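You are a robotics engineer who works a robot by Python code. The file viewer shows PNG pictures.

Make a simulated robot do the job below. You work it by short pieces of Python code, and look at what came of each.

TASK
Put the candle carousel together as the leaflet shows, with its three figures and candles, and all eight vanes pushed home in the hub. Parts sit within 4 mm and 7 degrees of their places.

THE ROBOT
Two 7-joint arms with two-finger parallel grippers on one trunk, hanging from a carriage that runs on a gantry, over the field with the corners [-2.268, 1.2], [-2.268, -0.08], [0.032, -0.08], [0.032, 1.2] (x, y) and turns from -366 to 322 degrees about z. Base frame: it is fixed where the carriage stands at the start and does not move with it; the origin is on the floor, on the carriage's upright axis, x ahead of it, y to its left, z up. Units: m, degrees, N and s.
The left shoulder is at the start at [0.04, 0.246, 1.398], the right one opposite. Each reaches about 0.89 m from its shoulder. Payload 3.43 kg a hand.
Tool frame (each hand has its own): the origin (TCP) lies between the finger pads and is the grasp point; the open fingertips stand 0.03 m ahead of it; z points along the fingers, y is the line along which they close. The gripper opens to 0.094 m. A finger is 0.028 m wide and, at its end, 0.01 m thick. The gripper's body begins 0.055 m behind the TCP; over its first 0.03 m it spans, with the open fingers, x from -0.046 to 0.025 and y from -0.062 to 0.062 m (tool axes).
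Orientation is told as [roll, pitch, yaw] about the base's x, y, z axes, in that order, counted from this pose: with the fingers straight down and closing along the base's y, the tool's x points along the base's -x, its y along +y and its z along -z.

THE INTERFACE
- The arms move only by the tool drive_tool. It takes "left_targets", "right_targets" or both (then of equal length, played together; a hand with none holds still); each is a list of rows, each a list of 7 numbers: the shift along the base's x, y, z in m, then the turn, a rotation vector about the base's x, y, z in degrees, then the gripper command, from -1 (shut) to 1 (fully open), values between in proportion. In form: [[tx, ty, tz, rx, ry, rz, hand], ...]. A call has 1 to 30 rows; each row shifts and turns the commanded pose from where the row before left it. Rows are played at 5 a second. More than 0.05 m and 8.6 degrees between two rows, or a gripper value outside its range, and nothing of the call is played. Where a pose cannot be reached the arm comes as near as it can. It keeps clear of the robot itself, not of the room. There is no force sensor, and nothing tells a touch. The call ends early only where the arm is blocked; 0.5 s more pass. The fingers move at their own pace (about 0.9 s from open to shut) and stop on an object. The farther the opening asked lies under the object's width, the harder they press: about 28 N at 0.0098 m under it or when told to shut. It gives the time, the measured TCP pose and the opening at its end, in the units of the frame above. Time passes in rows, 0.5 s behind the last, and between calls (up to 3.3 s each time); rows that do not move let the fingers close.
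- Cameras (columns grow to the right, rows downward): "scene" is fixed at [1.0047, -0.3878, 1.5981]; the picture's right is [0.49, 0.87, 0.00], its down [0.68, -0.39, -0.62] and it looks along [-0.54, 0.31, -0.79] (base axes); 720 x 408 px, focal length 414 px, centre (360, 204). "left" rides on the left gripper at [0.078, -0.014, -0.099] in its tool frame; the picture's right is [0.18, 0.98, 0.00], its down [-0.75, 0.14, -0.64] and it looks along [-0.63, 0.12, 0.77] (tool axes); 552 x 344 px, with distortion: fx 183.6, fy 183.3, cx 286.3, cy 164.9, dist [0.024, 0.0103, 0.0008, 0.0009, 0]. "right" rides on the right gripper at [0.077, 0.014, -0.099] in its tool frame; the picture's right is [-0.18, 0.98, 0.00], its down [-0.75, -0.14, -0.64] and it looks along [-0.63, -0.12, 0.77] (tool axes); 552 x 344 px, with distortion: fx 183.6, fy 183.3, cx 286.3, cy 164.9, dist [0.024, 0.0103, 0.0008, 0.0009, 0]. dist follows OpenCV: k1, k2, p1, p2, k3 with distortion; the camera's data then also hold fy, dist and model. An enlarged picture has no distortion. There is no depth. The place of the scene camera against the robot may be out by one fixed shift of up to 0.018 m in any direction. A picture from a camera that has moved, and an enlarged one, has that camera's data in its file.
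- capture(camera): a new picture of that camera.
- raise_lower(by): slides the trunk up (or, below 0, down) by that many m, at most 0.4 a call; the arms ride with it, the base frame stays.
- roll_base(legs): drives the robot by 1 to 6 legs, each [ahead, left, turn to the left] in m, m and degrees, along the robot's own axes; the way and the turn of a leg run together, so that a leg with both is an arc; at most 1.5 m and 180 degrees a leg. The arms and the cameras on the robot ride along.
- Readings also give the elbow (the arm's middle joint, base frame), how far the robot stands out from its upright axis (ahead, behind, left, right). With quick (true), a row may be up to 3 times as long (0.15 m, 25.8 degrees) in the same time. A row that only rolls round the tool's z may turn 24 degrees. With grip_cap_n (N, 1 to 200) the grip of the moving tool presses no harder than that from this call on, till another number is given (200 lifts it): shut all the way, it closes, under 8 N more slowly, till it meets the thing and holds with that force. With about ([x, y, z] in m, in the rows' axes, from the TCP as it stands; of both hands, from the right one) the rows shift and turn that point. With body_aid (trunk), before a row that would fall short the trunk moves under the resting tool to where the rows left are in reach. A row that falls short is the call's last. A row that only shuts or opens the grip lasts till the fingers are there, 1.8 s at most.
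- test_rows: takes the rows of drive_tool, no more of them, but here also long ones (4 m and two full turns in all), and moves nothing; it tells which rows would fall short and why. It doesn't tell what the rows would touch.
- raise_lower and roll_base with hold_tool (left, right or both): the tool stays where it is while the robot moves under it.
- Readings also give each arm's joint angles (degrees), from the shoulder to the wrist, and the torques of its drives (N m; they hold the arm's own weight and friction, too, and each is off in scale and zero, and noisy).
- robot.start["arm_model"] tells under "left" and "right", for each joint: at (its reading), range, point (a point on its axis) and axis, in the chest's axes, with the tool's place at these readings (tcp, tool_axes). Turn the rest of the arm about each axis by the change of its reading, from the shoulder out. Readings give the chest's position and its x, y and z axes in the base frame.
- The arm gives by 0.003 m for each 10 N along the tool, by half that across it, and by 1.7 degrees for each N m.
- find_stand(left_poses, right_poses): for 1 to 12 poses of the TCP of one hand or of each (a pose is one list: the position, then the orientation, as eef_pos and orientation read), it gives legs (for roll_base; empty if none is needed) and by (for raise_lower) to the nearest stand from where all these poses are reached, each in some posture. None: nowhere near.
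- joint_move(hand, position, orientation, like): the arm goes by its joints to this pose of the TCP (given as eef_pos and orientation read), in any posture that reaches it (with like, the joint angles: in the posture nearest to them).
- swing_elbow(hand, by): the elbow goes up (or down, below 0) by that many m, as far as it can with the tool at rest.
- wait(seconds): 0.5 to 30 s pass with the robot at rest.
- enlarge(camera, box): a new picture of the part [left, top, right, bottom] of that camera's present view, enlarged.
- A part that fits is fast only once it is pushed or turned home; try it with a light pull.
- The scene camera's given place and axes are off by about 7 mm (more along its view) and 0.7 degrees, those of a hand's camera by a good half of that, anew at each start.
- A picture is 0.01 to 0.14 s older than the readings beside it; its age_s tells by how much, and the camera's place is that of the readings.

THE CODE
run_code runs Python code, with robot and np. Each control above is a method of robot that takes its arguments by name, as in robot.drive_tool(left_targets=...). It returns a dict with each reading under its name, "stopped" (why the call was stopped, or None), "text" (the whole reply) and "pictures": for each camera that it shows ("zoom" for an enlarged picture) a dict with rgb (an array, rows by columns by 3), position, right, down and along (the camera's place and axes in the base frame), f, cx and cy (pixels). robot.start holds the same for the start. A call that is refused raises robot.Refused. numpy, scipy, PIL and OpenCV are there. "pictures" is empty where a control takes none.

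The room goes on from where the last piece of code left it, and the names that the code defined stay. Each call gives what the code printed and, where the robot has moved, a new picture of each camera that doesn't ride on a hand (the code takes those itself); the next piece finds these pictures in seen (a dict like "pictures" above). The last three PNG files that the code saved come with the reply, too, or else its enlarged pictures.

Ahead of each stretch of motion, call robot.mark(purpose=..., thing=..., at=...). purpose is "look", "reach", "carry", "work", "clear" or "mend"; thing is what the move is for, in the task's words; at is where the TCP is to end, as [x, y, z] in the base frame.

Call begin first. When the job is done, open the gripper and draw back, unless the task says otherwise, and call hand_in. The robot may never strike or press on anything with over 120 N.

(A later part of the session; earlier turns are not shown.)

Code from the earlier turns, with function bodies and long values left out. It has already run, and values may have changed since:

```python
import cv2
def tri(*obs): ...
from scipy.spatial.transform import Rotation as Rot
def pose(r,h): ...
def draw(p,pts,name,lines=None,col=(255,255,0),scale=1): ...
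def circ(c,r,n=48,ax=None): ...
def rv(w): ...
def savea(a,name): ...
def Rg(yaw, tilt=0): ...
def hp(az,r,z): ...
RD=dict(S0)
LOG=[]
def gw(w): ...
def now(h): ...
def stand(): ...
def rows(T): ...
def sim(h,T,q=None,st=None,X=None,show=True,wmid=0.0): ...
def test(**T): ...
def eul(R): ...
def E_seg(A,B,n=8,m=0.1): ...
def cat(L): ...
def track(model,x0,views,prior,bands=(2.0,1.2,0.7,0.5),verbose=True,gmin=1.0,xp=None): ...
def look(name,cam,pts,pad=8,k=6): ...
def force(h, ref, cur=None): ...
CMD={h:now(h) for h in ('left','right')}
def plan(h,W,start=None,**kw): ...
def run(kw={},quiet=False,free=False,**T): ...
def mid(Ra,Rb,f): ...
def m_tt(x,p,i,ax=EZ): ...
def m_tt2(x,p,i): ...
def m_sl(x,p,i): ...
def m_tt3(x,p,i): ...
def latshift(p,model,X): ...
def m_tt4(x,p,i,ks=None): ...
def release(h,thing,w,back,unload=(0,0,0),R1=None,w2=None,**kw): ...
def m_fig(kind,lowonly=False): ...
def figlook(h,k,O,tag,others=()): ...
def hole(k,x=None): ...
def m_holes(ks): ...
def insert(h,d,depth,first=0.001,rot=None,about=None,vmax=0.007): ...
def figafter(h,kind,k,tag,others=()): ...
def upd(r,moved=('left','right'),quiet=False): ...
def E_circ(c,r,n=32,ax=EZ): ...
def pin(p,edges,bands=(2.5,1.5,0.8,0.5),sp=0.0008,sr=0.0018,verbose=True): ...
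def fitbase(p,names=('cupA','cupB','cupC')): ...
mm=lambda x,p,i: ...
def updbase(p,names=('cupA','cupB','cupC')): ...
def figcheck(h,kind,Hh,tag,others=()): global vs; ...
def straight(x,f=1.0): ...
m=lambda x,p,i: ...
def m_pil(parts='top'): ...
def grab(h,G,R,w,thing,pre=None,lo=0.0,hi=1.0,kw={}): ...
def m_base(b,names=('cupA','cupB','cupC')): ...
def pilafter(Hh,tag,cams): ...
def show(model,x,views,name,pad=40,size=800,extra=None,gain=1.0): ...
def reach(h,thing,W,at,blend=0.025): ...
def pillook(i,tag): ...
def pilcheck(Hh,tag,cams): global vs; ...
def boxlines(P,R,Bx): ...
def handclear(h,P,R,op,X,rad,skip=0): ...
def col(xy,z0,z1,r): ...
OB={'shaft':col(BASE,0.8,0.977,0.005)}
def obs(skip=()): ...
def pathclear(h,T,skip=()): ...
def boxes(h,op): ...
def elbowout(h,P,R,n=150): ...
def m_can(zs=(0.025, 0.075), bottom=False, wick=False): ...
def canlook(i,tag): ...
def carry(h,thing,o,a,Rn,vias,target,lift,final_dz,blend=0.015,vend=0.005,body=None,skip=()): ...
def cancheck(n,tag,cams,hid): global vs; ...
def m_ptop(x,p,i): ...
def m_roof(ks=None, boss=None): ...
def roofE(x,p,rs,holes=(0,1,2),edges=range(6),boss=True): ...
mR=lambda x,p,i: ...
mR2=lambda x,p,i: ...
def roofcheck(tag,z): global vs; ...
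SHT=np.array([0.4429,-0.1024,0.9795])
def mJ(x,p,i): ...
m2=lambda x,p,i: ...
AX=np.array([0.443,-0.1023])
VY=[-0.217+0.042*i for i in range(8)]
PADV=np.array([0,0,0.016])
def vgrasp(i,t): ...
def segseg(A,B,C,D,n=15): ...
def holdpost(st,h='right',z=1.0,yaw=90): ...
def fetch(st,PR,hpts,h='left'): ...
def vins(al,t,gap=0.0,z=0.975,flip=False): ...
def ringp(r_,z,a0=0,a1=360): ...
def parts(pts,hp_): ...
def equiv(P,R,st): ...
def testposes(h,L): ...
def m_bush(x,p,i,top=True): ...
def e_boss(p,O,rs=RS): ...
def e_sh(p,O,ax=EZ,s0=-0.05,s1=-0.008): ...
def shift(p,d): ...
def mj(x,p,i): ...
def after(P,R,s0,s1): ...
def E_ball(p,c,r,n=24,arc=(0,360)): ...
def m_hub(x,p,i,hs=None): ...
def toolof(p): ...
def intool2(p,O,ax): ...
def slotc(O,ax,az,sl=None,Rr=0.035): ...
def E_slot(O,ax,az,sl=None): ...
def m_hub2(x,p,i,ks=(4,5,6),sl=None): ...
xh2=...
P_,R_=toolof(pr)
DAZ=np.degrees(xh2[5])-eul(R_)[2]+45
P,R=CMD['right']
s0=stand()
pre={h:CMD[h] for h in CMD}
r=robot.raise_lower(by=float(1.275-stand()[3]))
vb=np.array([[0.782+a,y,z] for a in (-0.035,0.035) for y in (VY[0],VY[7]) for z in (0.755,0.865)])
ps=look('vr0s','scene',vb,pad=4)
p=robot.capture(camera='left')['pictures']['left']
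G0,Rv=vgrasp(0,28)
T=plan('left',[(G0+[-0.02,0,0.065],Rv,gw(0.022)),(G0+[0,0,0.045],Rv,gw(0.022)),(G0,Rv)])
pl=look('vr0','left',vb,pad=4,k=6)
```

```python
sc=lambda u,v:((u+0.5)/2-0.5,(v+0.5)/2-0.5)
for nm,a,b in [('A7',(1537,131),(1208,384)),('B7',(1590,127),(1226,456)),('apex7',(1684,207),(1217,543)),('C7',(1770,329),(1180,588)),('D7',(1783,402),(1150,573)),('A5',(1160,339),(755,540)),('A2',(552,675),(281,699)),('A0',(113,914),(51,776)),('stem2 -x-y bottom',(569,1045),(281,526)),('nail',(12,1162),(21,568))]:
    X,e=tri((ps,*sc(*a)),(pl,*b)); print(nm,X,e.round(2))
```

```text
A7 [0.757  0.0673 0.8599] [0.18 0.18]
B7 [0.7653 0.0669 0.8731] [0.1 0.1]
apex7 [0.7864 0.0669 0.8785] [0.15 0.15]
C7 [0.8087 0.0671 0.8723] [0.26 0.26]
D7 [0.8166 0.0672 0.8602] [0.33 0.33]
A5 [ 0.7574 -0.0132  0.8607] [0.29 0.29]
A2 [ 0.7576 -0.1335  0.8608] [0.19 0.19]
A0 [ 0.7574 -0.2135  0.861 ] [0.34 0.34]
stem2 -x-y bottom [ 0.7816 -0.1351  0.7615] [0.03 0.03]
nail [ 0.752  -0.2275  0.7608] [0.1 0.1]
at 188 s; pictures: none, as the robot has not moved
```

```python
VS=np.array([0.011,0.016,0.0295,0.099,0.022,0.1112,0.117,0.0015,0.006,0.005,0.025]) # w0,s0,w1,s1,w2,s2,s3,half thickness, stem half u, half n, length
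def E_box(p,O,A,lo,hi,n=4,dirs=(0,1,2),crease=False,m=0.15):
    lo,hi=np.array(lo,float),np.array(hi,float); c=A.T@(p['position']-O); L=[]; B=[lo,hi]
    vis=lambda k,s:(c[k]>hi[k]) if s else (c[k]<lo[k])
    for k in dirs:
        a,b=[j for j in range(3) if j!=k]
        for sa in (0,1):
            for sb in (0,1):
                v=int(vis(a,sa))+int(vis(b,sb))
                if v==1 or (crease and v==2):
                    P0=np.zeros(3); P0[a]=B[sa][a]; P0[b]=B[sb][b]; P1=P0.copy(); P0[k]=lo[k]; P1[k]=hi[k]; L.append((P0,P1))
    return L
def vane_edges(p,O,A,vs=None,segs=range(6),stem=True,smax=1.0):
    # list of segments in the vane's frame; which ones show is settled from (O,A)
    vs=VS if vs is None else vs; c=A.T@(p['position']-O); L=[]
    Q=np.array([[-vs[0],vs[1]],[-vs[2],vs[3]],[-vs[4],vs[5]],[0,vs[6]],[vs[4],vs[5]],[vs[2],vs[3]],[vs[0],vs[1]]]); sg=1 if c[1]>0 else -1
    for k in segs:
        a,b=Q[k],Q[k+1]; m=np.array([-(b-a)[1],(b-a)[0]]); faces=m@(c[[0,2]]-a)>0
        for n_ in ([sg,-sg] if faces else [sg]): L.append((np.array([a[0],n_*vs[7],a[1]]),np.array([b[0],n_*vs[7],b[1]])))
    if stem: L+=E_box(p,O,A,[-vs[8],-vs[9],0],[vs[8],vs[9],vs[10]],dirs=(2,))
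    return L
def segs2E(L,O,A,step=0.006,ns=None):
    return cat([E_seg(O+A@a,O+A@b,(ns[k] if ns is not None else max(2,int(np.linalg.norm(b-a)/step))),0.12) for k,(a,b) in enumerate(L)])
def vane_model(p,O0,A0,**kw):
    # returns f(O,A,vs)->(points,tangents) with a fixed choice of edges
    L0=vane_edges(p,O0,A0,**kw); ns=[max(2,int(np.linalg.norm(b-a)/0.006)) for a,b in L0]
    return lambda O,A,vs=None: segs2E(vane_edges(p,O0,A0,vs=vs,**kw),O,A,ns=ns)
VY=-0.212+0.04*np.arange(8); VX=0.787; ZR=0.7615
idx=[2,3,4,5,6,7]
FM=[[vane_model(p,np.array([VX,VY[i],ZR]),np.eye(3),stem=(p is pl or i<4)) for i in idx] for p in (pl,ps)]
def mv(x,p,j):
    X,T=cat([FM[j][k](np.array([x[14+4*k],x[15+4*k],ZR]),rv([x[16+4*k],x[17+4*k],0]),x[:11]) for k in range(len(idx))]); return (X-x[11:14]*(j==0)),T
x0=np.concatenate([VS,[0,0,0]]+[[VX,VY[i],0,0] for i in idx]); pr_=np.concatenate([[.002,.0001,.001,.001,.001,.001,.001,.0002,.001,.001,.0001],[.0008]*3]+[[.001,.001,.01,.01] for i in idx])
xv=track(mv,x0,[pl,ps],pr_,bands=(1.5,1.0,0.7,0.5),verbose=False); print(xv[:14].round(4)); print(xv[14:].reshape(-1,4).round(4))
show(mv,xv,[pl],'a.png',size=1100); show(lambda x,p,i:mv(x,p,1),xv,[ps],'b.png',size=1300)
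```

```text
Traceback (most recent call last):
  File "code118", line 34, in <module>
    xv=track(mv,x0,[pl,ps],pr_,bands=(1.5,1.0,0.7,0.5),verbose=False); print(xv[:14].round(4)); print(xv[14:].reshape(-1,4).round(4))
  File "code25", line 39, in track
    r=f(x); J=np.stack([(f(x+np.eye(len(x))[k]*prior[k]*1e-3)-r)/1e-3 for k in range(len(x))],1); w=1/(1+(r/(1.0+band))**2)
  File "code25", line 36, in f
    r=[(((proj(p,model(x,p,i)[0])-m[0])*m[1]).sum(1)*m[3])[m[2]]/0.5 for i,(p,m) in enumerate(zip(views,M))]
          ~~~~~~~~~~~~~~~~~~~~~~~^~~~~
ValueError: operands could not be broadcast together with shapes (324,2) (388,2)
at 188 s; pictures: none, as the robot has not moved
```

```python
def outl(vs): return np.array([[-vs[0],vs[1]],[-vs[2],vs[3]],[-vs[4],vs[5]],[0,vs[6]],[vs[4],vs[5]],[vs[2],vs[3]],[vs[0],vs[1]]])
def vane_model(p,O0,A0,segs=range(6),stem=True,trim=1.0,step=0.006):
    c=A0.T@(p['position']-O0); Q0=outl(VS); sg=1 if c[1]>0 else -1; ch=[]
    for k in segs:
        a,b=Q0[k],Q0[k+1]; m=np.array([-(b-a)[1],(b-a)[0]])
        for n_ in ([sg,-sg] if m@(c[[0,2]]-a)>0 else [sg]): ch.append((k,n_,max(2,int(np.linalg.norm(b-a)/step))))
    sb=[(np.sign(a[0]),np.sign(a[1])) for a,b in E_box(p,O0,A0,[-VS[8],-VS[9],0],[VS[8],VS[9],VS[10]],dirs=(2,))] if stem else []
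    def f(O,A,vs=None):
        vs=VS if vs is None else vs; Q=outl(vs); L=[]
        for k,n_,n in ch:
            a=np.array([Q[k,0],n_*vs[7],Q[k,1]]); b=np.array([Q[k+1,0],n_*vs[7],Q[k+1,1]])
            if k==0: b=a+(b-a)*trim
            if k==5: a=b+(a-b)*trim
            L.append(E_seg(O+A@a,O+A@b,n,0.12))
        for su,sn in sb: L.append(E_seg(O+A@[su*vs[8],sn*vs[9],0.001],O+A@[su*vs[8],sn*vs[9],0.015],4,0.05))
        return cat(L)
    return f
FM=[[vane_model(p,np.array([VX,VY[i],ZR]),np.eye(3),stem=(p is pl or i<4)) for i in idx] for p in (pl,ps)]
xv=track(mv,x0,[pl,ps],pr_,bands=(1.5,1.0,0.7,0.5),verbose=False); print(xv[:14].round(4)); print(xv[14:].reshape(-1,4).round(4))
show(mv,xv,[pl],'a.png',size=1100); show(lambda x,p,i:mv(x,p,1),xv,[ps],'b.png',size=1300)
```

```text
[ 0.0077  0.016   0.0297  0.0997  0.022   0.1122  0.1173  0.0015  0.0058  0.0052  0.025   0.0005 -0.0004  0.0005]
[[ 0.7873 -0.1303  0.0236 -0.001 ]
 [ 0.7869 -0.09    0.026   0.0017]
 [ 0.7882 -0.0506  0.0202 -0.0111]
 [ 0.7877 -0.0104  0.0211 -0.0061]
 [ 0.7884  0.0299  0.0233 -0.0133]
 [ 0.7877  0.0695  0.0183 -0.0047]]
at 188 s; pictures: a.png, b.png
```

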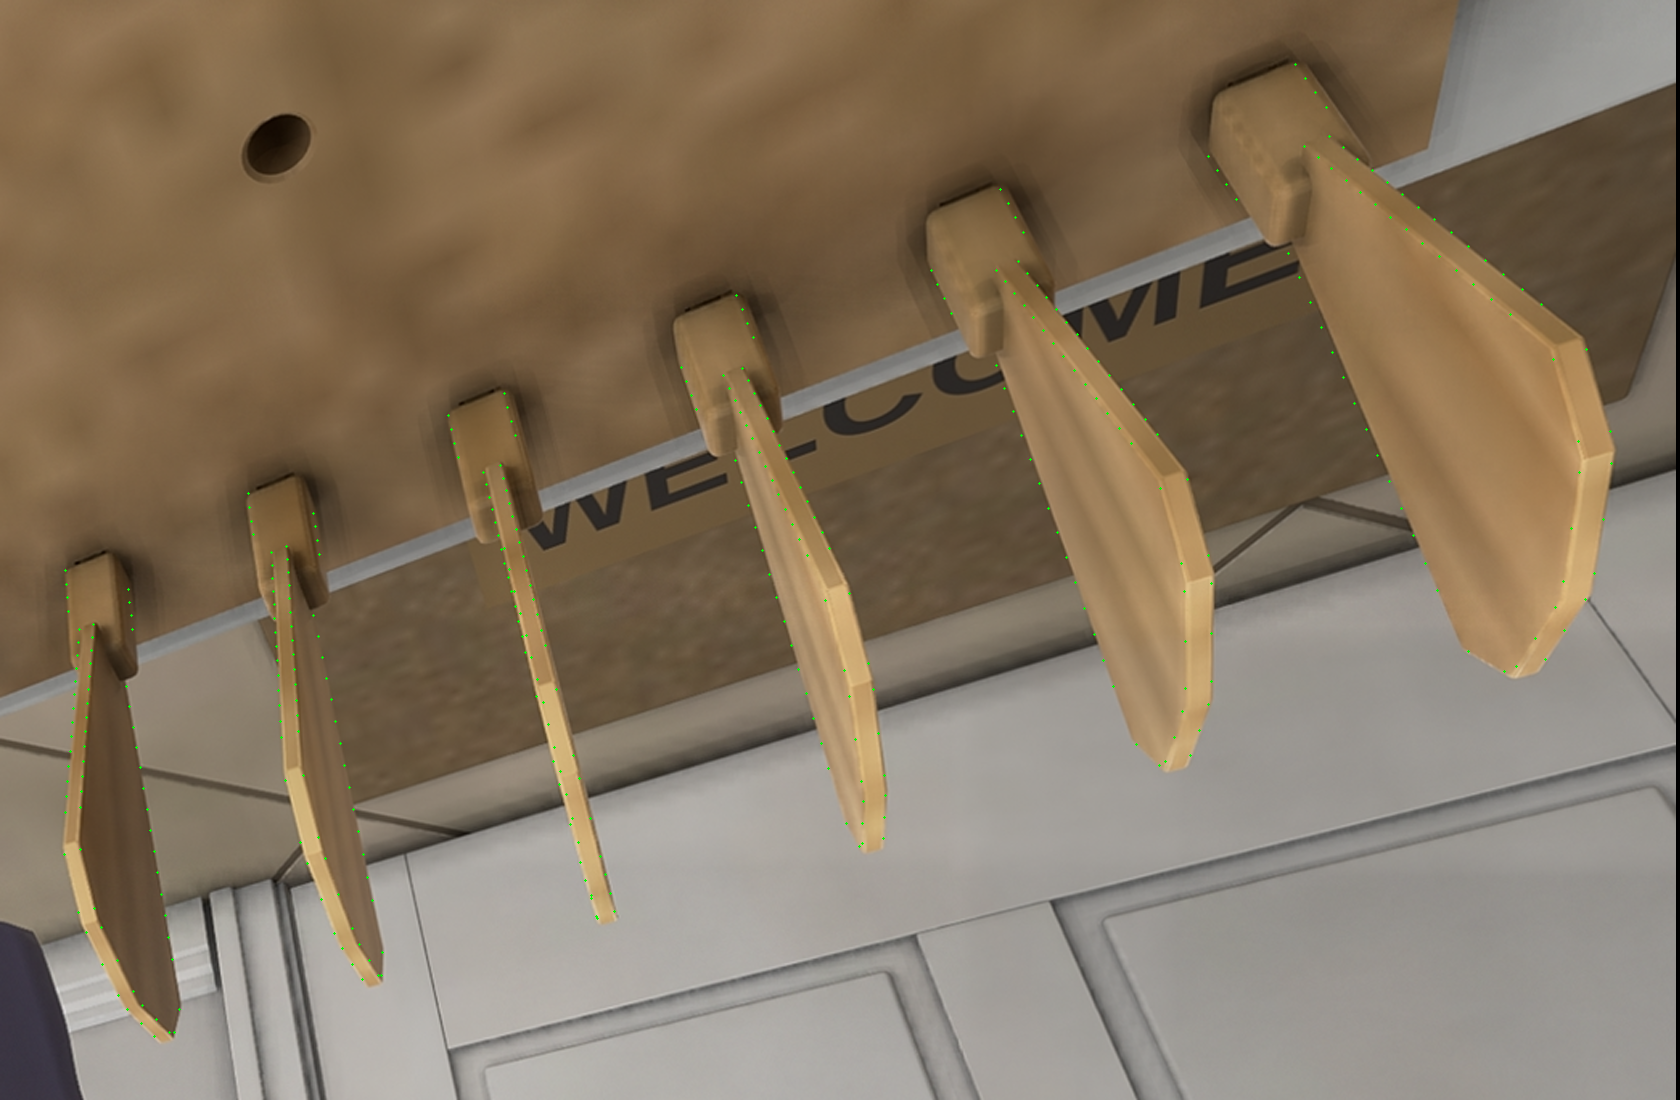

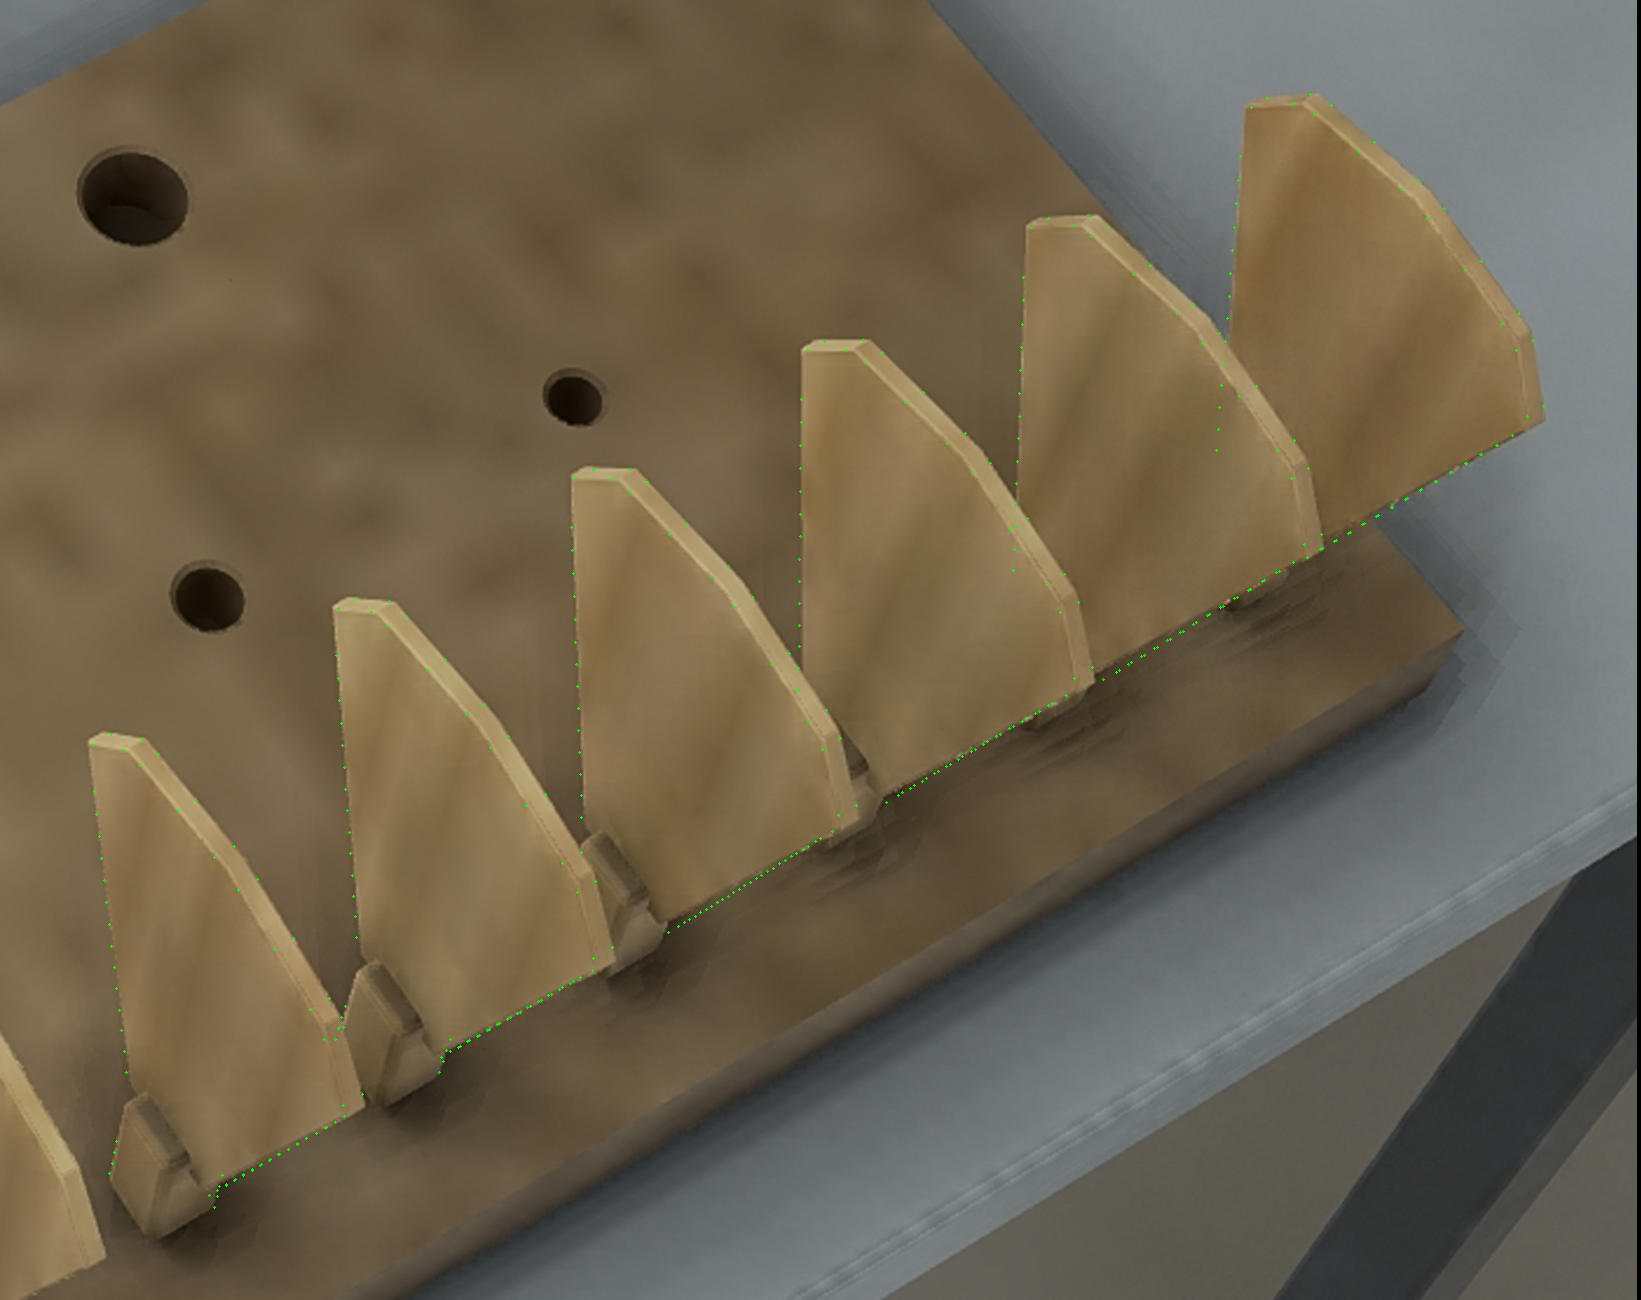

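```python
VS=np.array([0.0065,0.016,0.0297,0.0997,0.022,0.1122,0.1173,0.0015,0.0058,0.0051,0.025]); VX=0.7875; VY=-0.2103+0.04*np.arange(8)
def vpts(step=0.006,tenon=0.014):
    Q=outl(VS); L=[]
    for s in np.arange(0.018,0.1175,step):
        w=np.interp(s,[VS[1],VS[3],VS[5],VS[6]],[VS[0],VS[2],VS[4],0]); L+=[[u,0,s,0.002] for u in np.linspace(-w,w,max(2,int(2*w/step)+1))]
    L+=[[0,0,0.1173,0.002],[VS[2],0,VS[3],0.002],[-VS[2],0,VS[3],0.002]]+[[0,0,s,0.0075] for s in (0.005,0.012,0.02)]+[[0,0,-s,0.0045] for s in (0.004,tenon-0.003)]
    return np.array(L)
VP=vpts()
def vob(O,A): return np.column_stack([O+VP[:,:3]@A.T,VP[:,3]])
for i in range(8): OB['v%d'%i]=vob(np.array([VX,VY[i],ZR]),rv([0.022,0,0]))
SG=0.082
def vgrasp(i,t=28): R=Rg(0,t); return np.array([VX,VY[i]-0.0005,ZR+SG])-R@PADV,R
OB['shaft']=np.vstack([OB['shaft'],[[*AX,0.929,0.014]]]); del OB['hub']
G0,Rv=vgrasp(0)
T=plan('left',[(G0+[-0.045,0,0.075],Rv,gw(0.020)),(G0,Rv,gw(0.020))],vend=0.006); sim('left',T); pathclear('left',T,skip=('v0',)); pathclear('left',T,skip=['v%d'%i for i in range(1,8)])
print(robot.test_rows(left_targets=rows(T))['text']); print([ (t[0].round(3)) for t in T])
print([(c.round(3),e.round(3)) for c,A_,e in boxes('left',0.02)])
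```

```text
left rows 13 maxerr 0.0029 q [  75.   -3. -147.   10.  -48.   21.  172.] elbow [ 0.443 -0.015  1.164] min margin [73. 20.  0.  8. 12. 94.  0.] clear 0.205
hand clearance 0.010 box 1 at [ 0.788 -0.173  0.879]
hand clearance 0.006 box 3 at [ 0.788 -0.213  0.879]
every row is in reach
[array([ 0.59 , -0.113,  1.012]), array([ 0.595, -0.117,  1.009]), array([ 0.609, -0.126,  1.001]), array([ 0.631, -0.141,  0.989]), array([ 0.654, -0.156,  0.977]), array([ 0.677, -0.172,  0.964]), array([ 0.7  , -0.187,  0.952]), array([ 0.723, -0.203,  0.939]), array([ 0.743, -0.211,  0.919]), array([ 0.756, -0.211,  0.897]), array([ 0.766, -0.211,  0.88 ]), array([ 0.774, -0.211,  0.868]), array([ 0.778, -0.211,  0.86 ]), array([ 0.78 , -0.211,  0.858])]
[(array([0.   , 0.016, 0.015]), array([0.014, 0.005, 0.015])), (array([ 0.   ,  0.018, -0.035]), array([0.017, 0.008, 0.04 ])), (array([ 0.   , -0.016,  0.015]), array([0.014, 0.005, 0.015])), (array([ 0.   , -0.018, -0.035]), array([0.017, 0.008, 0.04 ])), (array([ 0.   ,  0.   , -0.081]), array([0.026, 0.05 , 0.026])), (array([-0.036,  0.   , -0.078]), array([0.012, 0.018, 0.023])), (array([ 0.   ,  0.   , -0.125]), array([0.04, 0.04, 0.02])), (array([ 0.   ,  0.   , -0.125]), array([0.04, 0.04, 0.02])), (array([ 0.   ,  0.   , -0.125]), array([0.04, 0.04, 0.02])), (array([ 0.  ,  0.  , -0.19]), array([0.045, 0.045, 0.048])), (array([ 0.  ,  0.  , -0.19]), array([0.045, 0.045, 0.048])), (array([ 0.  ,  0.  , -0.19]), array([0.045, 0.045, 0.048])), (array([ 0.081, -0.015, -0.112]), array([0.018, 0.018, 0.017])), (array([ 0.058, -0.014, -0.125]), array([0.028, 0.012, 0.015]))]
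at 188 s; pictures: scene
```

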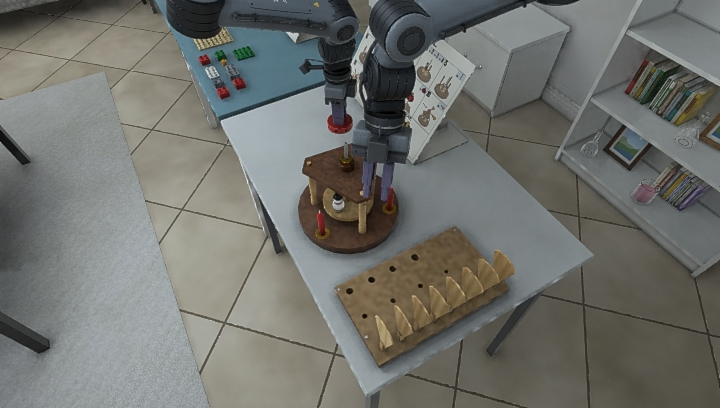

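```python
PREV=np.array([-0.032,0,0.052])
T=plan('left',[(G0+[-0.05,0,0.078],Rv,gw(0.020)),(G0+PREV,Rv,gw(0.020))],vend=0.012); pathclear('left',T)
robot.mark(purpose='reach',thing='vane 1',at=[float(a) for a in G0]); run(left=T,free=True)
def lookv(nm,O,A,cams=('left','scene'),extra=None):
    X=vob(O,A)[:,:3]; X=X if extra is None else np.vstack([X,extra]); return [look(nm+c[0],c,X,pad=8) for c in cams]
O=np.array([VX,VY[0],ZR]); A=rv([0.022,0,0]); pl,ps=lookv('v0a',O,A)
FM=[vane_model(p,O,A) for p in (pl,ps)]
def mv(x,p,j):
    X,T=FM[j](np.array([x[0],x[1],ZR]),rv([x[2],x[3],0])); return (X-x[4:7]*(j==0)),T
xv=track(mv,[VX,VY[0],0.022,0,0,0,0],[pl,ps],[.001,.001,.02,.02,.001,.001,.001]); show(mv,xv,[pl,ps],'a.png')
print('hand',toolof(pl)[0]+xv[4:7],CMD['left'][0])
```

```text
hand clearance 0.012 box 2 at [ 0.773 -0.213  0.875]
left [0.7479, -0.2122, 0.9097] [0.1, -27.9, -0.4] op 0.0203 q [83.4, 12.9, -105.8, 38.7, -63.9, -16.7, 158.1] elb [0.5047, 0.0345, 1.2259] tq [23.85, 1.59, 6.7, -1.89, 0.51, -0.62, 0.22]
t 190.8 chest [0.0323, 0.0594, 1.2726] [0.0333, 0.0635, -41.0]
left off target mm [-0.1 -1.4  0.1] deg [ 0.09  0.1  -0.35]
fit [ 0.787  -0.2105  0.0233  0.0029  0.0016  0.0006 -0.0018] sd*1e3 [0.09 0.05 0.44 1.39 0.46 0.06 0.35] inliers ['50/68', '54/56']
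hand [ 0.7509 -0.213   0.9079] [ 0.748  -0.2112  0.9096]
at 191 s; pictures: scene, a.png
```

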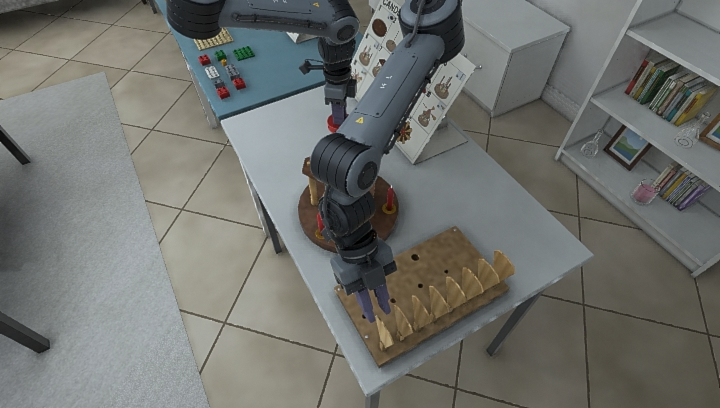

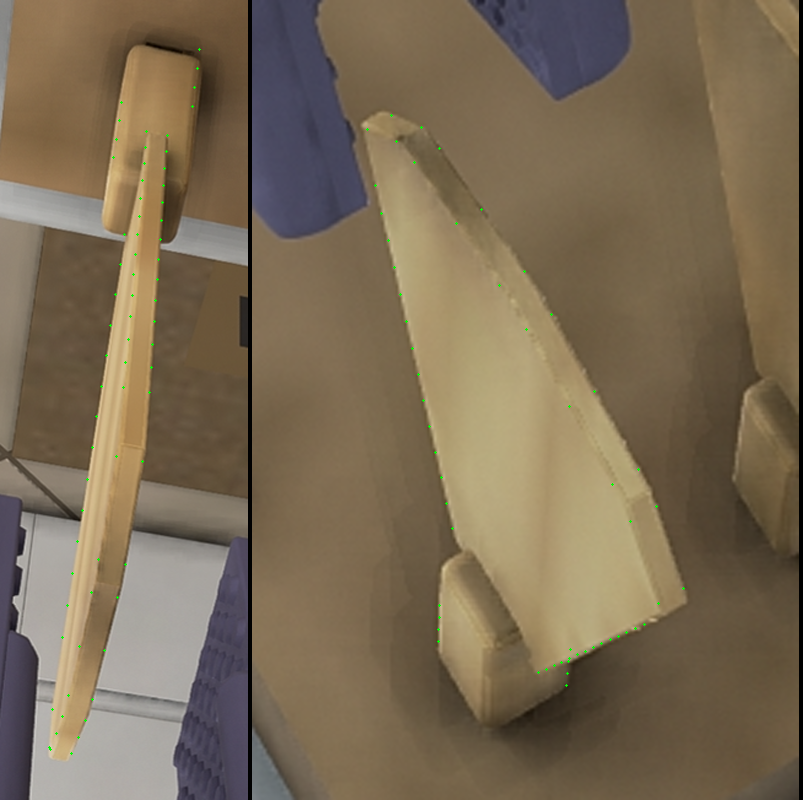

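```python
grab('left',G0+[-0.001,0.0012,0.0005],Rv,0.018,'vane 1',lo=-0.001,hi=0.006)
pl,ps=lookv('v0b',O,np.eye(3))
FM=[vane_model(p,O,np.eye(3),segs=(0,5),trim=0.55) for p in (pl,ps)]
xv=track(mv,[VX,VY[0],0.0,0,0,0,0],[pl,ps],[.001,.001,.02,.02,.001,.001,.001]); show(mv,xv,[pl,ps],'a.png',pad=120)
print('hand',toolof(pl)[0]+xv[4:7],CMD['left'][0])
```

```text
left [0.7801, -0.212, 0.857] [0.3, -28.1, -0.1] op 0.0066 q [71.4, 3.7, -66.0, 7.5, -44.7, -38.5, 112.2] elb [0.4636, -0.0025, 1.179] tq [23.71, 0.11, 2.91, 3.26, 0.95, -0.23, 0.11]
t 193.0 chest [0.0302, 0.0601, 1.2746] [0.0333, 0.0635, -41.0]
left off target mm [ 1.1 -2.4 -1.1] deg [ 0.26 -0.1   0.04]
Traceback (most recent call last):
  File "code122", line 1, in <module>
    grab('left',G0+[-0.001,0.0012,0.0005],Rv,0.018,'vane 1',lo=-0.001,hi=0.006)
    ~~~~^^^^^^^^^^^^^^^^^^^^^^^^^^^^^^^^^^^^^^^^^^^^^^^^^^^^^^^^^^^^^^^^^^^^^^^
  File "code62", line 4, in grab
    T=gripto(plan(h,W,vend=0.006,blend=0.01),-1.0,1); robot.mark(purpose='reach',thing=thing,at=[float(a) for a in G]); run(kw=kw,**{h:T}); assert lo<RD[h+'_opening']<hi
                                                                                                                                                   ^^^^^^^^^^^^^^^^^^^^^^
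AssertionError
at 193 s; pictures: scene
```

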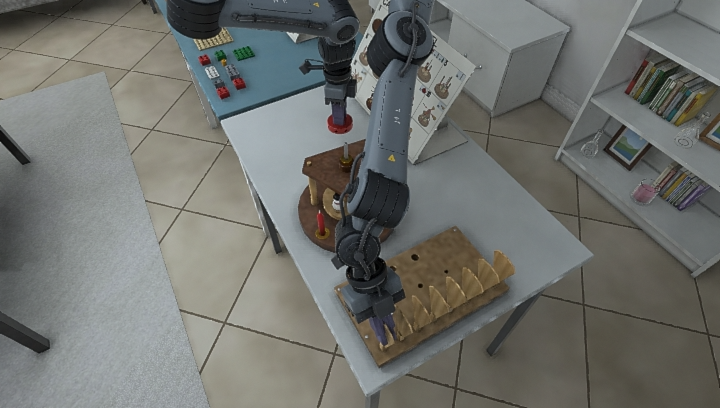

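```python
pl,ps=lookv('v0b',O,np.eye(3),extra=circ(G0,0.03))
savea(pl['rgb'],'a.png'); savea(cv2.resize(ps['rgb'],None,fx=2,fy=2,interpolation=cv2.INTER_CUBIC),'b.png'); print(pl['rgb'].shape,ps['rgb'].shape)
print(force('left',LOG[-2]))
```

```text
(897, 635, 3) (407, 719, 3)
[-1.1513  4.9265  0.6045]
at 193 s; pictures: a.png, b.png
```

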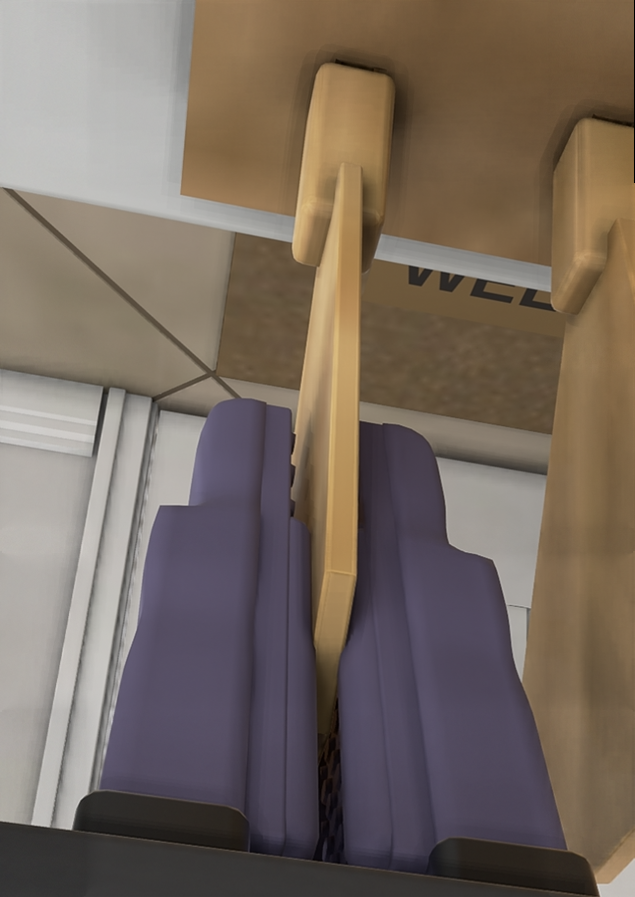

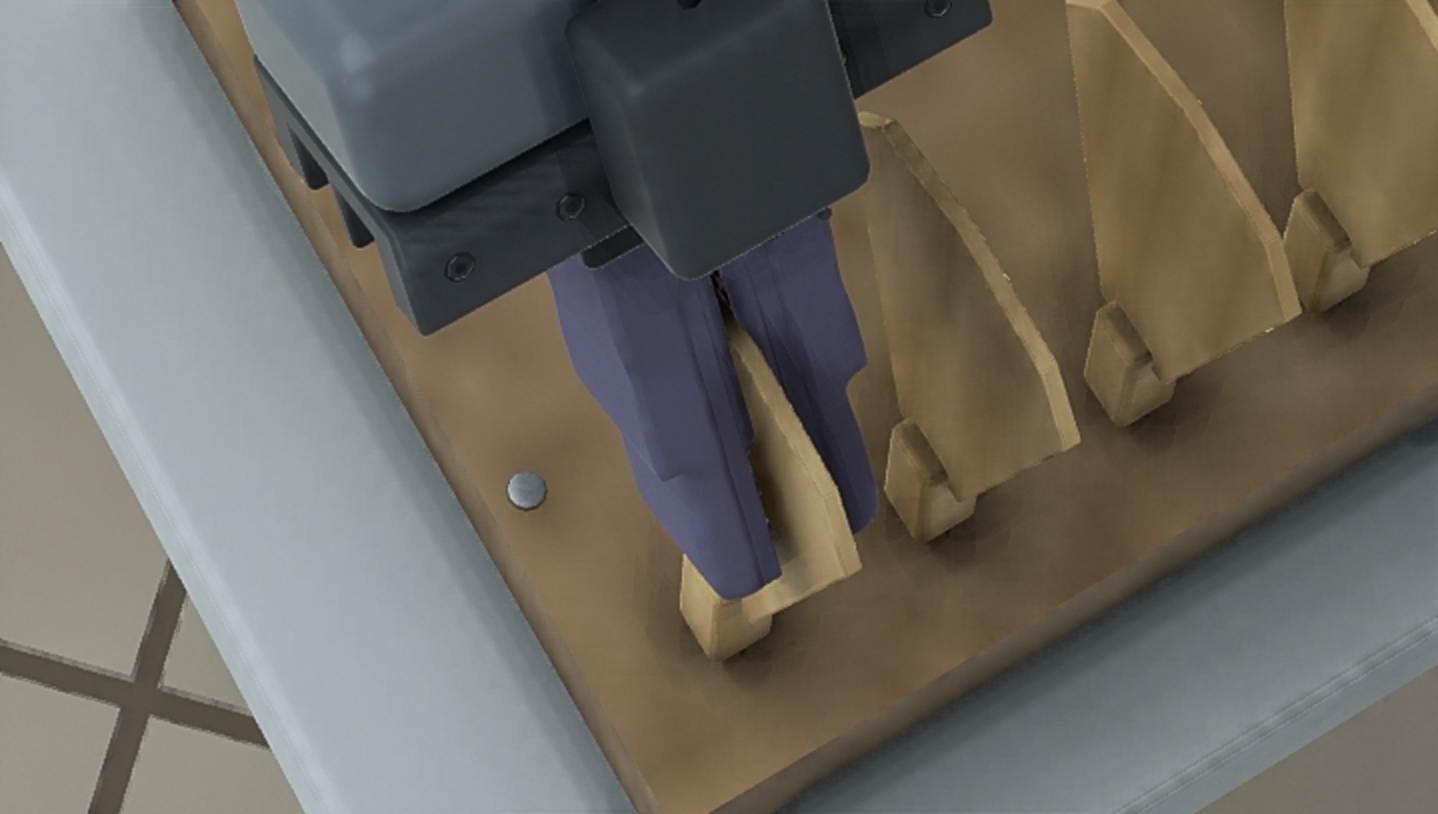

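```python
p=robot.capture(camera='left')['pictures']['left']; savea(cv2.resize(p['rgb'],None,fx=2,fy=2,interpolation=cv2.INTER_CUBIC),'a.png')
z=robot.enlarge(camera='left',box=[250,125,342,182])['pictures']['zoom']; savea(cv2.resize(z['rgb'],None,fx=3,fy=3,interpolation=cv2.INTER_CUBIC),'b.png')
```

```text
at 193 s; pictures: a.png, b.png
```

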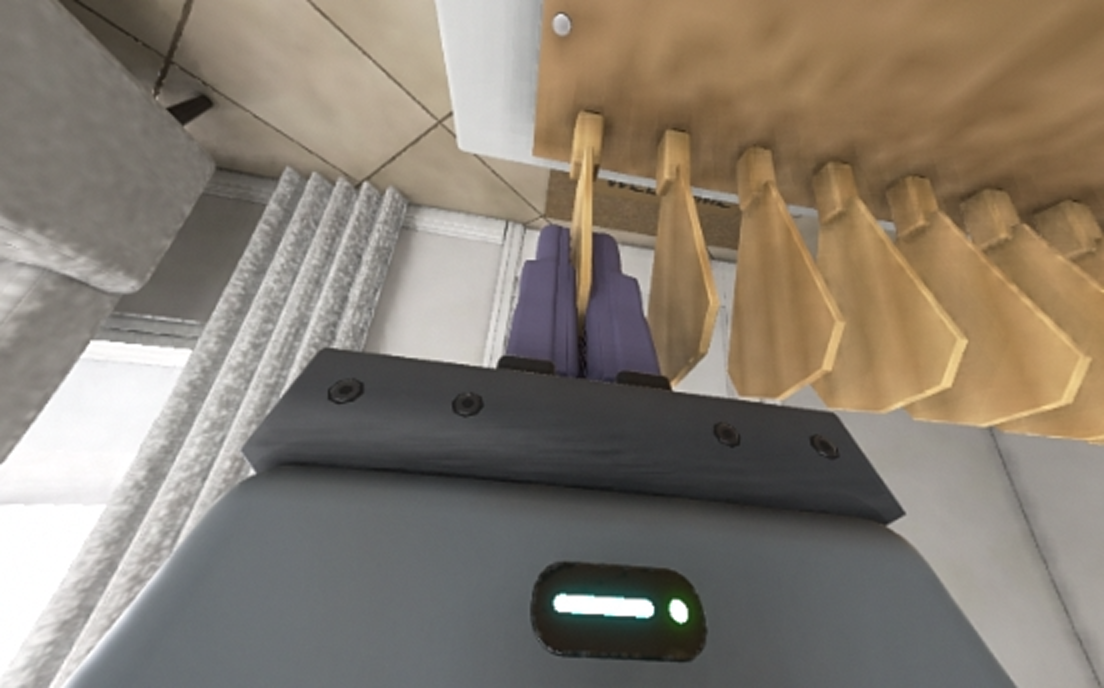

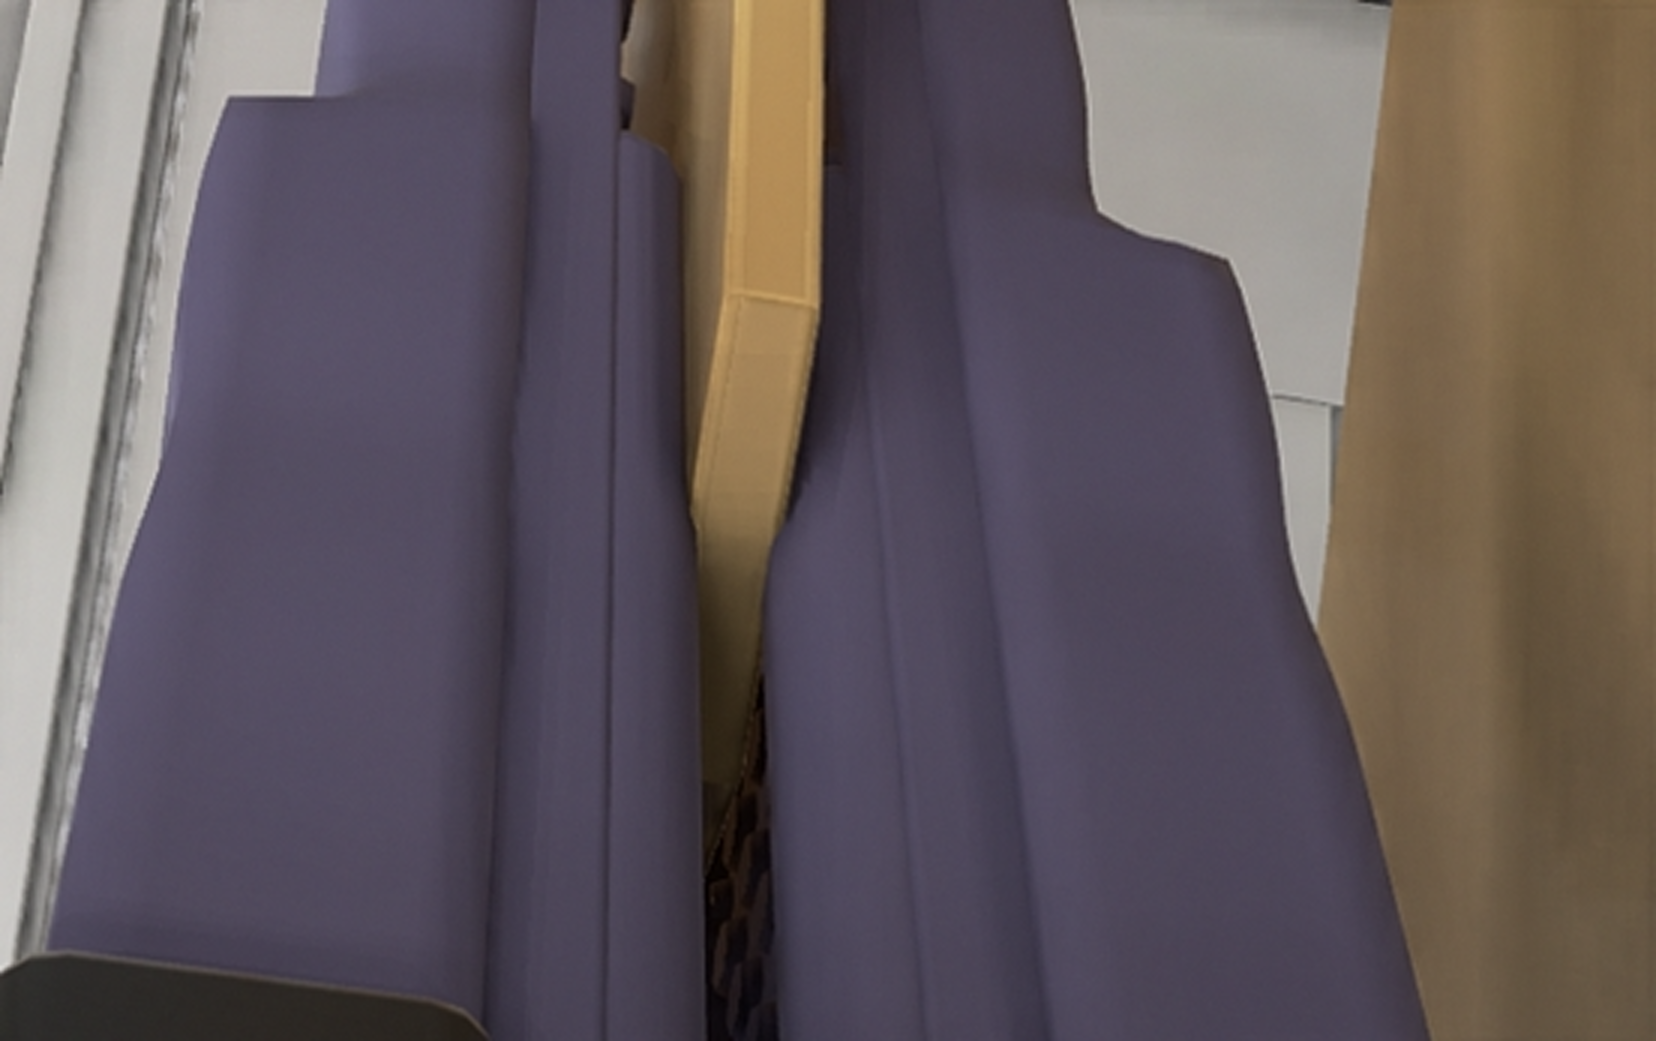

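```python
pl,ps=lookv('v0b',O,np.eye(3))
FM=[vane_model(pl,O,np.eye(3),segs=(0,1)),vane_model(ps,O,np.eye(3),segs=(3,4,5))]
xv=track(mv,[VX,VY[0],0.02,0,0,0,0],[pl,ps],[.0005,.0005,.02,.02,.001,.001,.001]); show(mv,xv,[pl,ps],'a.png',pad=60)
Pt,Rt=toolof(pl); Pt=Pt+xv[4:7]; print('hand',Pt,CMD['left'][0])
ov=Rt.T@(np.array([xv[0],xv[1],ZR])-Pt); Av=Rt.T@rv([xv[2],xv[3],0]); print(ov,Av)
Pn,Rn_=vgrasp(0); OVN=Rn_.T@(np.array([VX,VY[0]-0.0005,ZR])-Pn); AVN=Rn_.T; print(OVN, np.degrees(Rot.from_matrix(Av@AVN.T).as_rotvec()))
def vframe(az):
    er=np.array([np.cos(np.radians(az)),np.sin(np.radians(az)),0]); et=np.array([-er[1],er[0],0]); w=et*np.cos(np.radians(30))+np.array([0,0,0.5]); return np.stack([-w,np.cross(er,-w),er],1)
def vpose(O,A,ov,Av): R=A@Av.T; return O-R@ov,R
def partclear(T,ov,Av,skip=(),first=0):
    X,rad=obs(skip); w=(9,)
    for k,(a,b) in enumerate(zip(T,T[1:])):
        if k<first: continue
        for f in (0.25,0.5,0.75,1):
            P=a[0]*(1-f)+b[0]*f; R=mid(a[1],b[1],f); Y=vob(P+R@ov,R@Av); D=np.linalg.norm(Y[:,None,:3]-X[None],axis=2)-rad[None]-Y[:,3:]; j=np.unravel_index(D.argmin(),D.shape); w=min(w,(D[j],k,X[j[1]]),key=lambda t:t[0])
    print('part clearance %.3f row %d at'%w[:2],w[2].round(3)); return w[0]
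AL=22.0; ZS=0.975
def vpath(i,ov,Av,gap,start=None,zs=None,dest=None):
    P,R=start or CMD['left']; zs=ZS if zs is None else zs; A1=vframe(AL); Ph,Rh=dest or vpose(hp(AL,0.035+gap,zs),A1,ov,Av); er=A1[:,2]
    R2=rv(np.radians([0,12,0]))@R
    W=[(P+[0,0,0.03],R),(P+[-0.06,0,0.085],R2),(Ph+0.06*er+[0,0,0.012],mid(R2,Rh,0.85)),(Ph+0.022*er,Rh),(Ph,Rh)]
    return plan('left',W,start=(P,R),blend=0.015,vend=0.006,acc=0.008)
T=vpath(0,ov,Av,0.03); print(len(T)); print(np.degrees(Rot.from_matrix(T[-1][1]@T[0][1].T).magnitude()))
print(' '.join(str((t[0]+t[1]@ov).round(3)) for t in T)); sim('left',T); pathclear('left',T,skip=('v0',)); partclear(T,ov,Av,skip=('v0',)); test(left=T)
```

```text
fit [ 0.7872 -0.2108  0.0027 -0.0006  0.0035  0.0007 -0.0016] sd*1e3 [0.1  0.06 0.48 1.41 0.48 0.09 0.46] inliers ['21/40', '29/32']
hand [ 0.7824 -0.2106  0.8571] [ 0.779  -0.2096  0.8581]
[ 0.0408 -0.0009  0.0866] [[-0.8822  0.0008 -0.4708]
 [-0.0011  1.      0.0038]
 [ 0.4708  0.0039 -0.8822]]
[0.0385 0.     0.0884] [ 0.2246  0.0884 -0.0462]
22
95.86382421164473
[ 0.784 -0.21   0.763] [ 0.784 -0.21   0.768] [ 0.784 -0.21   0.781] [ 0.773 -0.21   0.799] [ 0.746 -0.21   0.818] [ 0.711 -0.21   0.843] [ 0.69  -0.201  0.854] [ 0.675 -0.189  0.862] [ 0.66  -0.177  0.871] [ 0.646 -0.164  0.881] [ 0.631 -0.15   0.892] [ 0.617 -0.136  0.904] [ 0.604 -0.12   0.917] [ 0.591 -0.104  0.931] [ 0.579 -0.086  0.946] [ 0.568 -0.068  0.96 ] [ 0.555 -0.061  0.969] [ 0.54  -0.066  0.972] [ 0.528 -0.069  0.974] [ 0.515 -0.073  0.975] [ 0.506 -0.077  0.975] [ 0.503 -0.078  0.975]
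left rows 21 maxerr 0.0001 q [ 48.  55. -53.  68. -79.  55. 119.] elbow [0.525 0.305 1.145] min margin [92. 27. 70.  7.  0. 57. 27.] clear 0.117
hand clearance 0.015 box 1 at [ 0.788 -0.173  0.879]
part clearance 0.025 row 1 at [ 0.788 -0.171  0.781]
test: every row is in reach
at 193 s; pictures: scene, a.png
```

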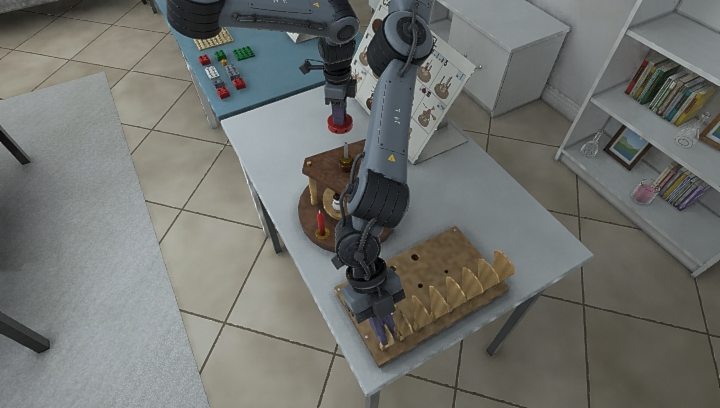

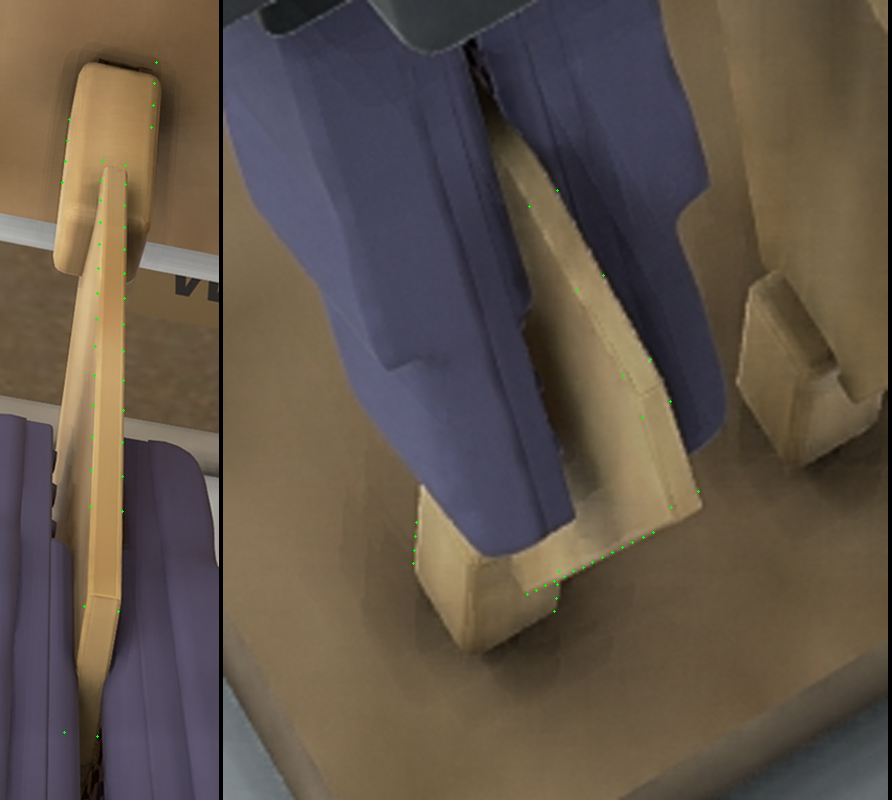

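```python
def vpath(i,ov,Av,gap,start=None,zs=None,dest=None):
    P,R=start or CMD['left']; zs=ZS if zs is None else zs; A1=vframe(AL); Ph,Rh=dest or vpose(hp(AL,0.035+gap,zs),A1,ov,Av); er=A1[:,2]
    R2=rv(np.radians([0,12,0]))@R
    W=[(P+[0,0,0.037],R),(P+[-0.06,0,0.088],R2),(Ph+0.06*er+[0,0,0.012],mid(R2,Rh,0.85)),(Ph+0.022*er,Rh),(Ph,Rh)]
    return plan('left',W,start=(P,R),blend=0.012,vend=0.006,acc=0.008)
ov=(ov+OVN)/2; ov[1]=-0.0005; Av=AVN.copy()
T=vpath(0,ov,Av,0.032); assert pathclear('left',T,skip=('v0',))>0.008 and partclear(T,ov,Av,skip=('v0',))>0.008
robot.mark(purpose='carry',thing='vane 1',at=[float(a) for a in T[-1][0]-0.032*vframe(AL)[:,2]]); run(left=T,free=True); del OB['v0']
P,R=now('left'); O=P+R@ov; A=R@Av
pl,ps=lookv('v0c',O,A,extra=circ(SHT,0.01))
savea(pl['rgb'],'a.png'); savea(cv2.resize(ps['rgb'],None,fx=2,fy=2,interpolation=cv2.INTER_CUBIC),'b.png')
```

```text
hand clearance 0.015 box 1 at [ 0.788 -0.173  0.879]
part clearance 0.024 row 1 at [ 0.788 -0.171  0.781]
left [0.5916, -0.037, 0.977] [-74.6, 26.3, -36.4] op 0.0066 q [53.8, 59.4, -66.2, 72.5, -65.7, 61.5, 128.1] elb [0.5305, 0.3196, 1.1669] tq [13.8, 9.25, 10.91, 1.93, 0.41, 0.82, 0.21]
t 197.7 chest [0.0302, 0.0601, 1.2745] [0.0333, 0.0635, -41.0]
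left off target mm [-0.3 -0.8 -0.6] deg [ 0.23 -0.04 -0.05]
at 198 s; pictures: scene, a.png, b.png
```

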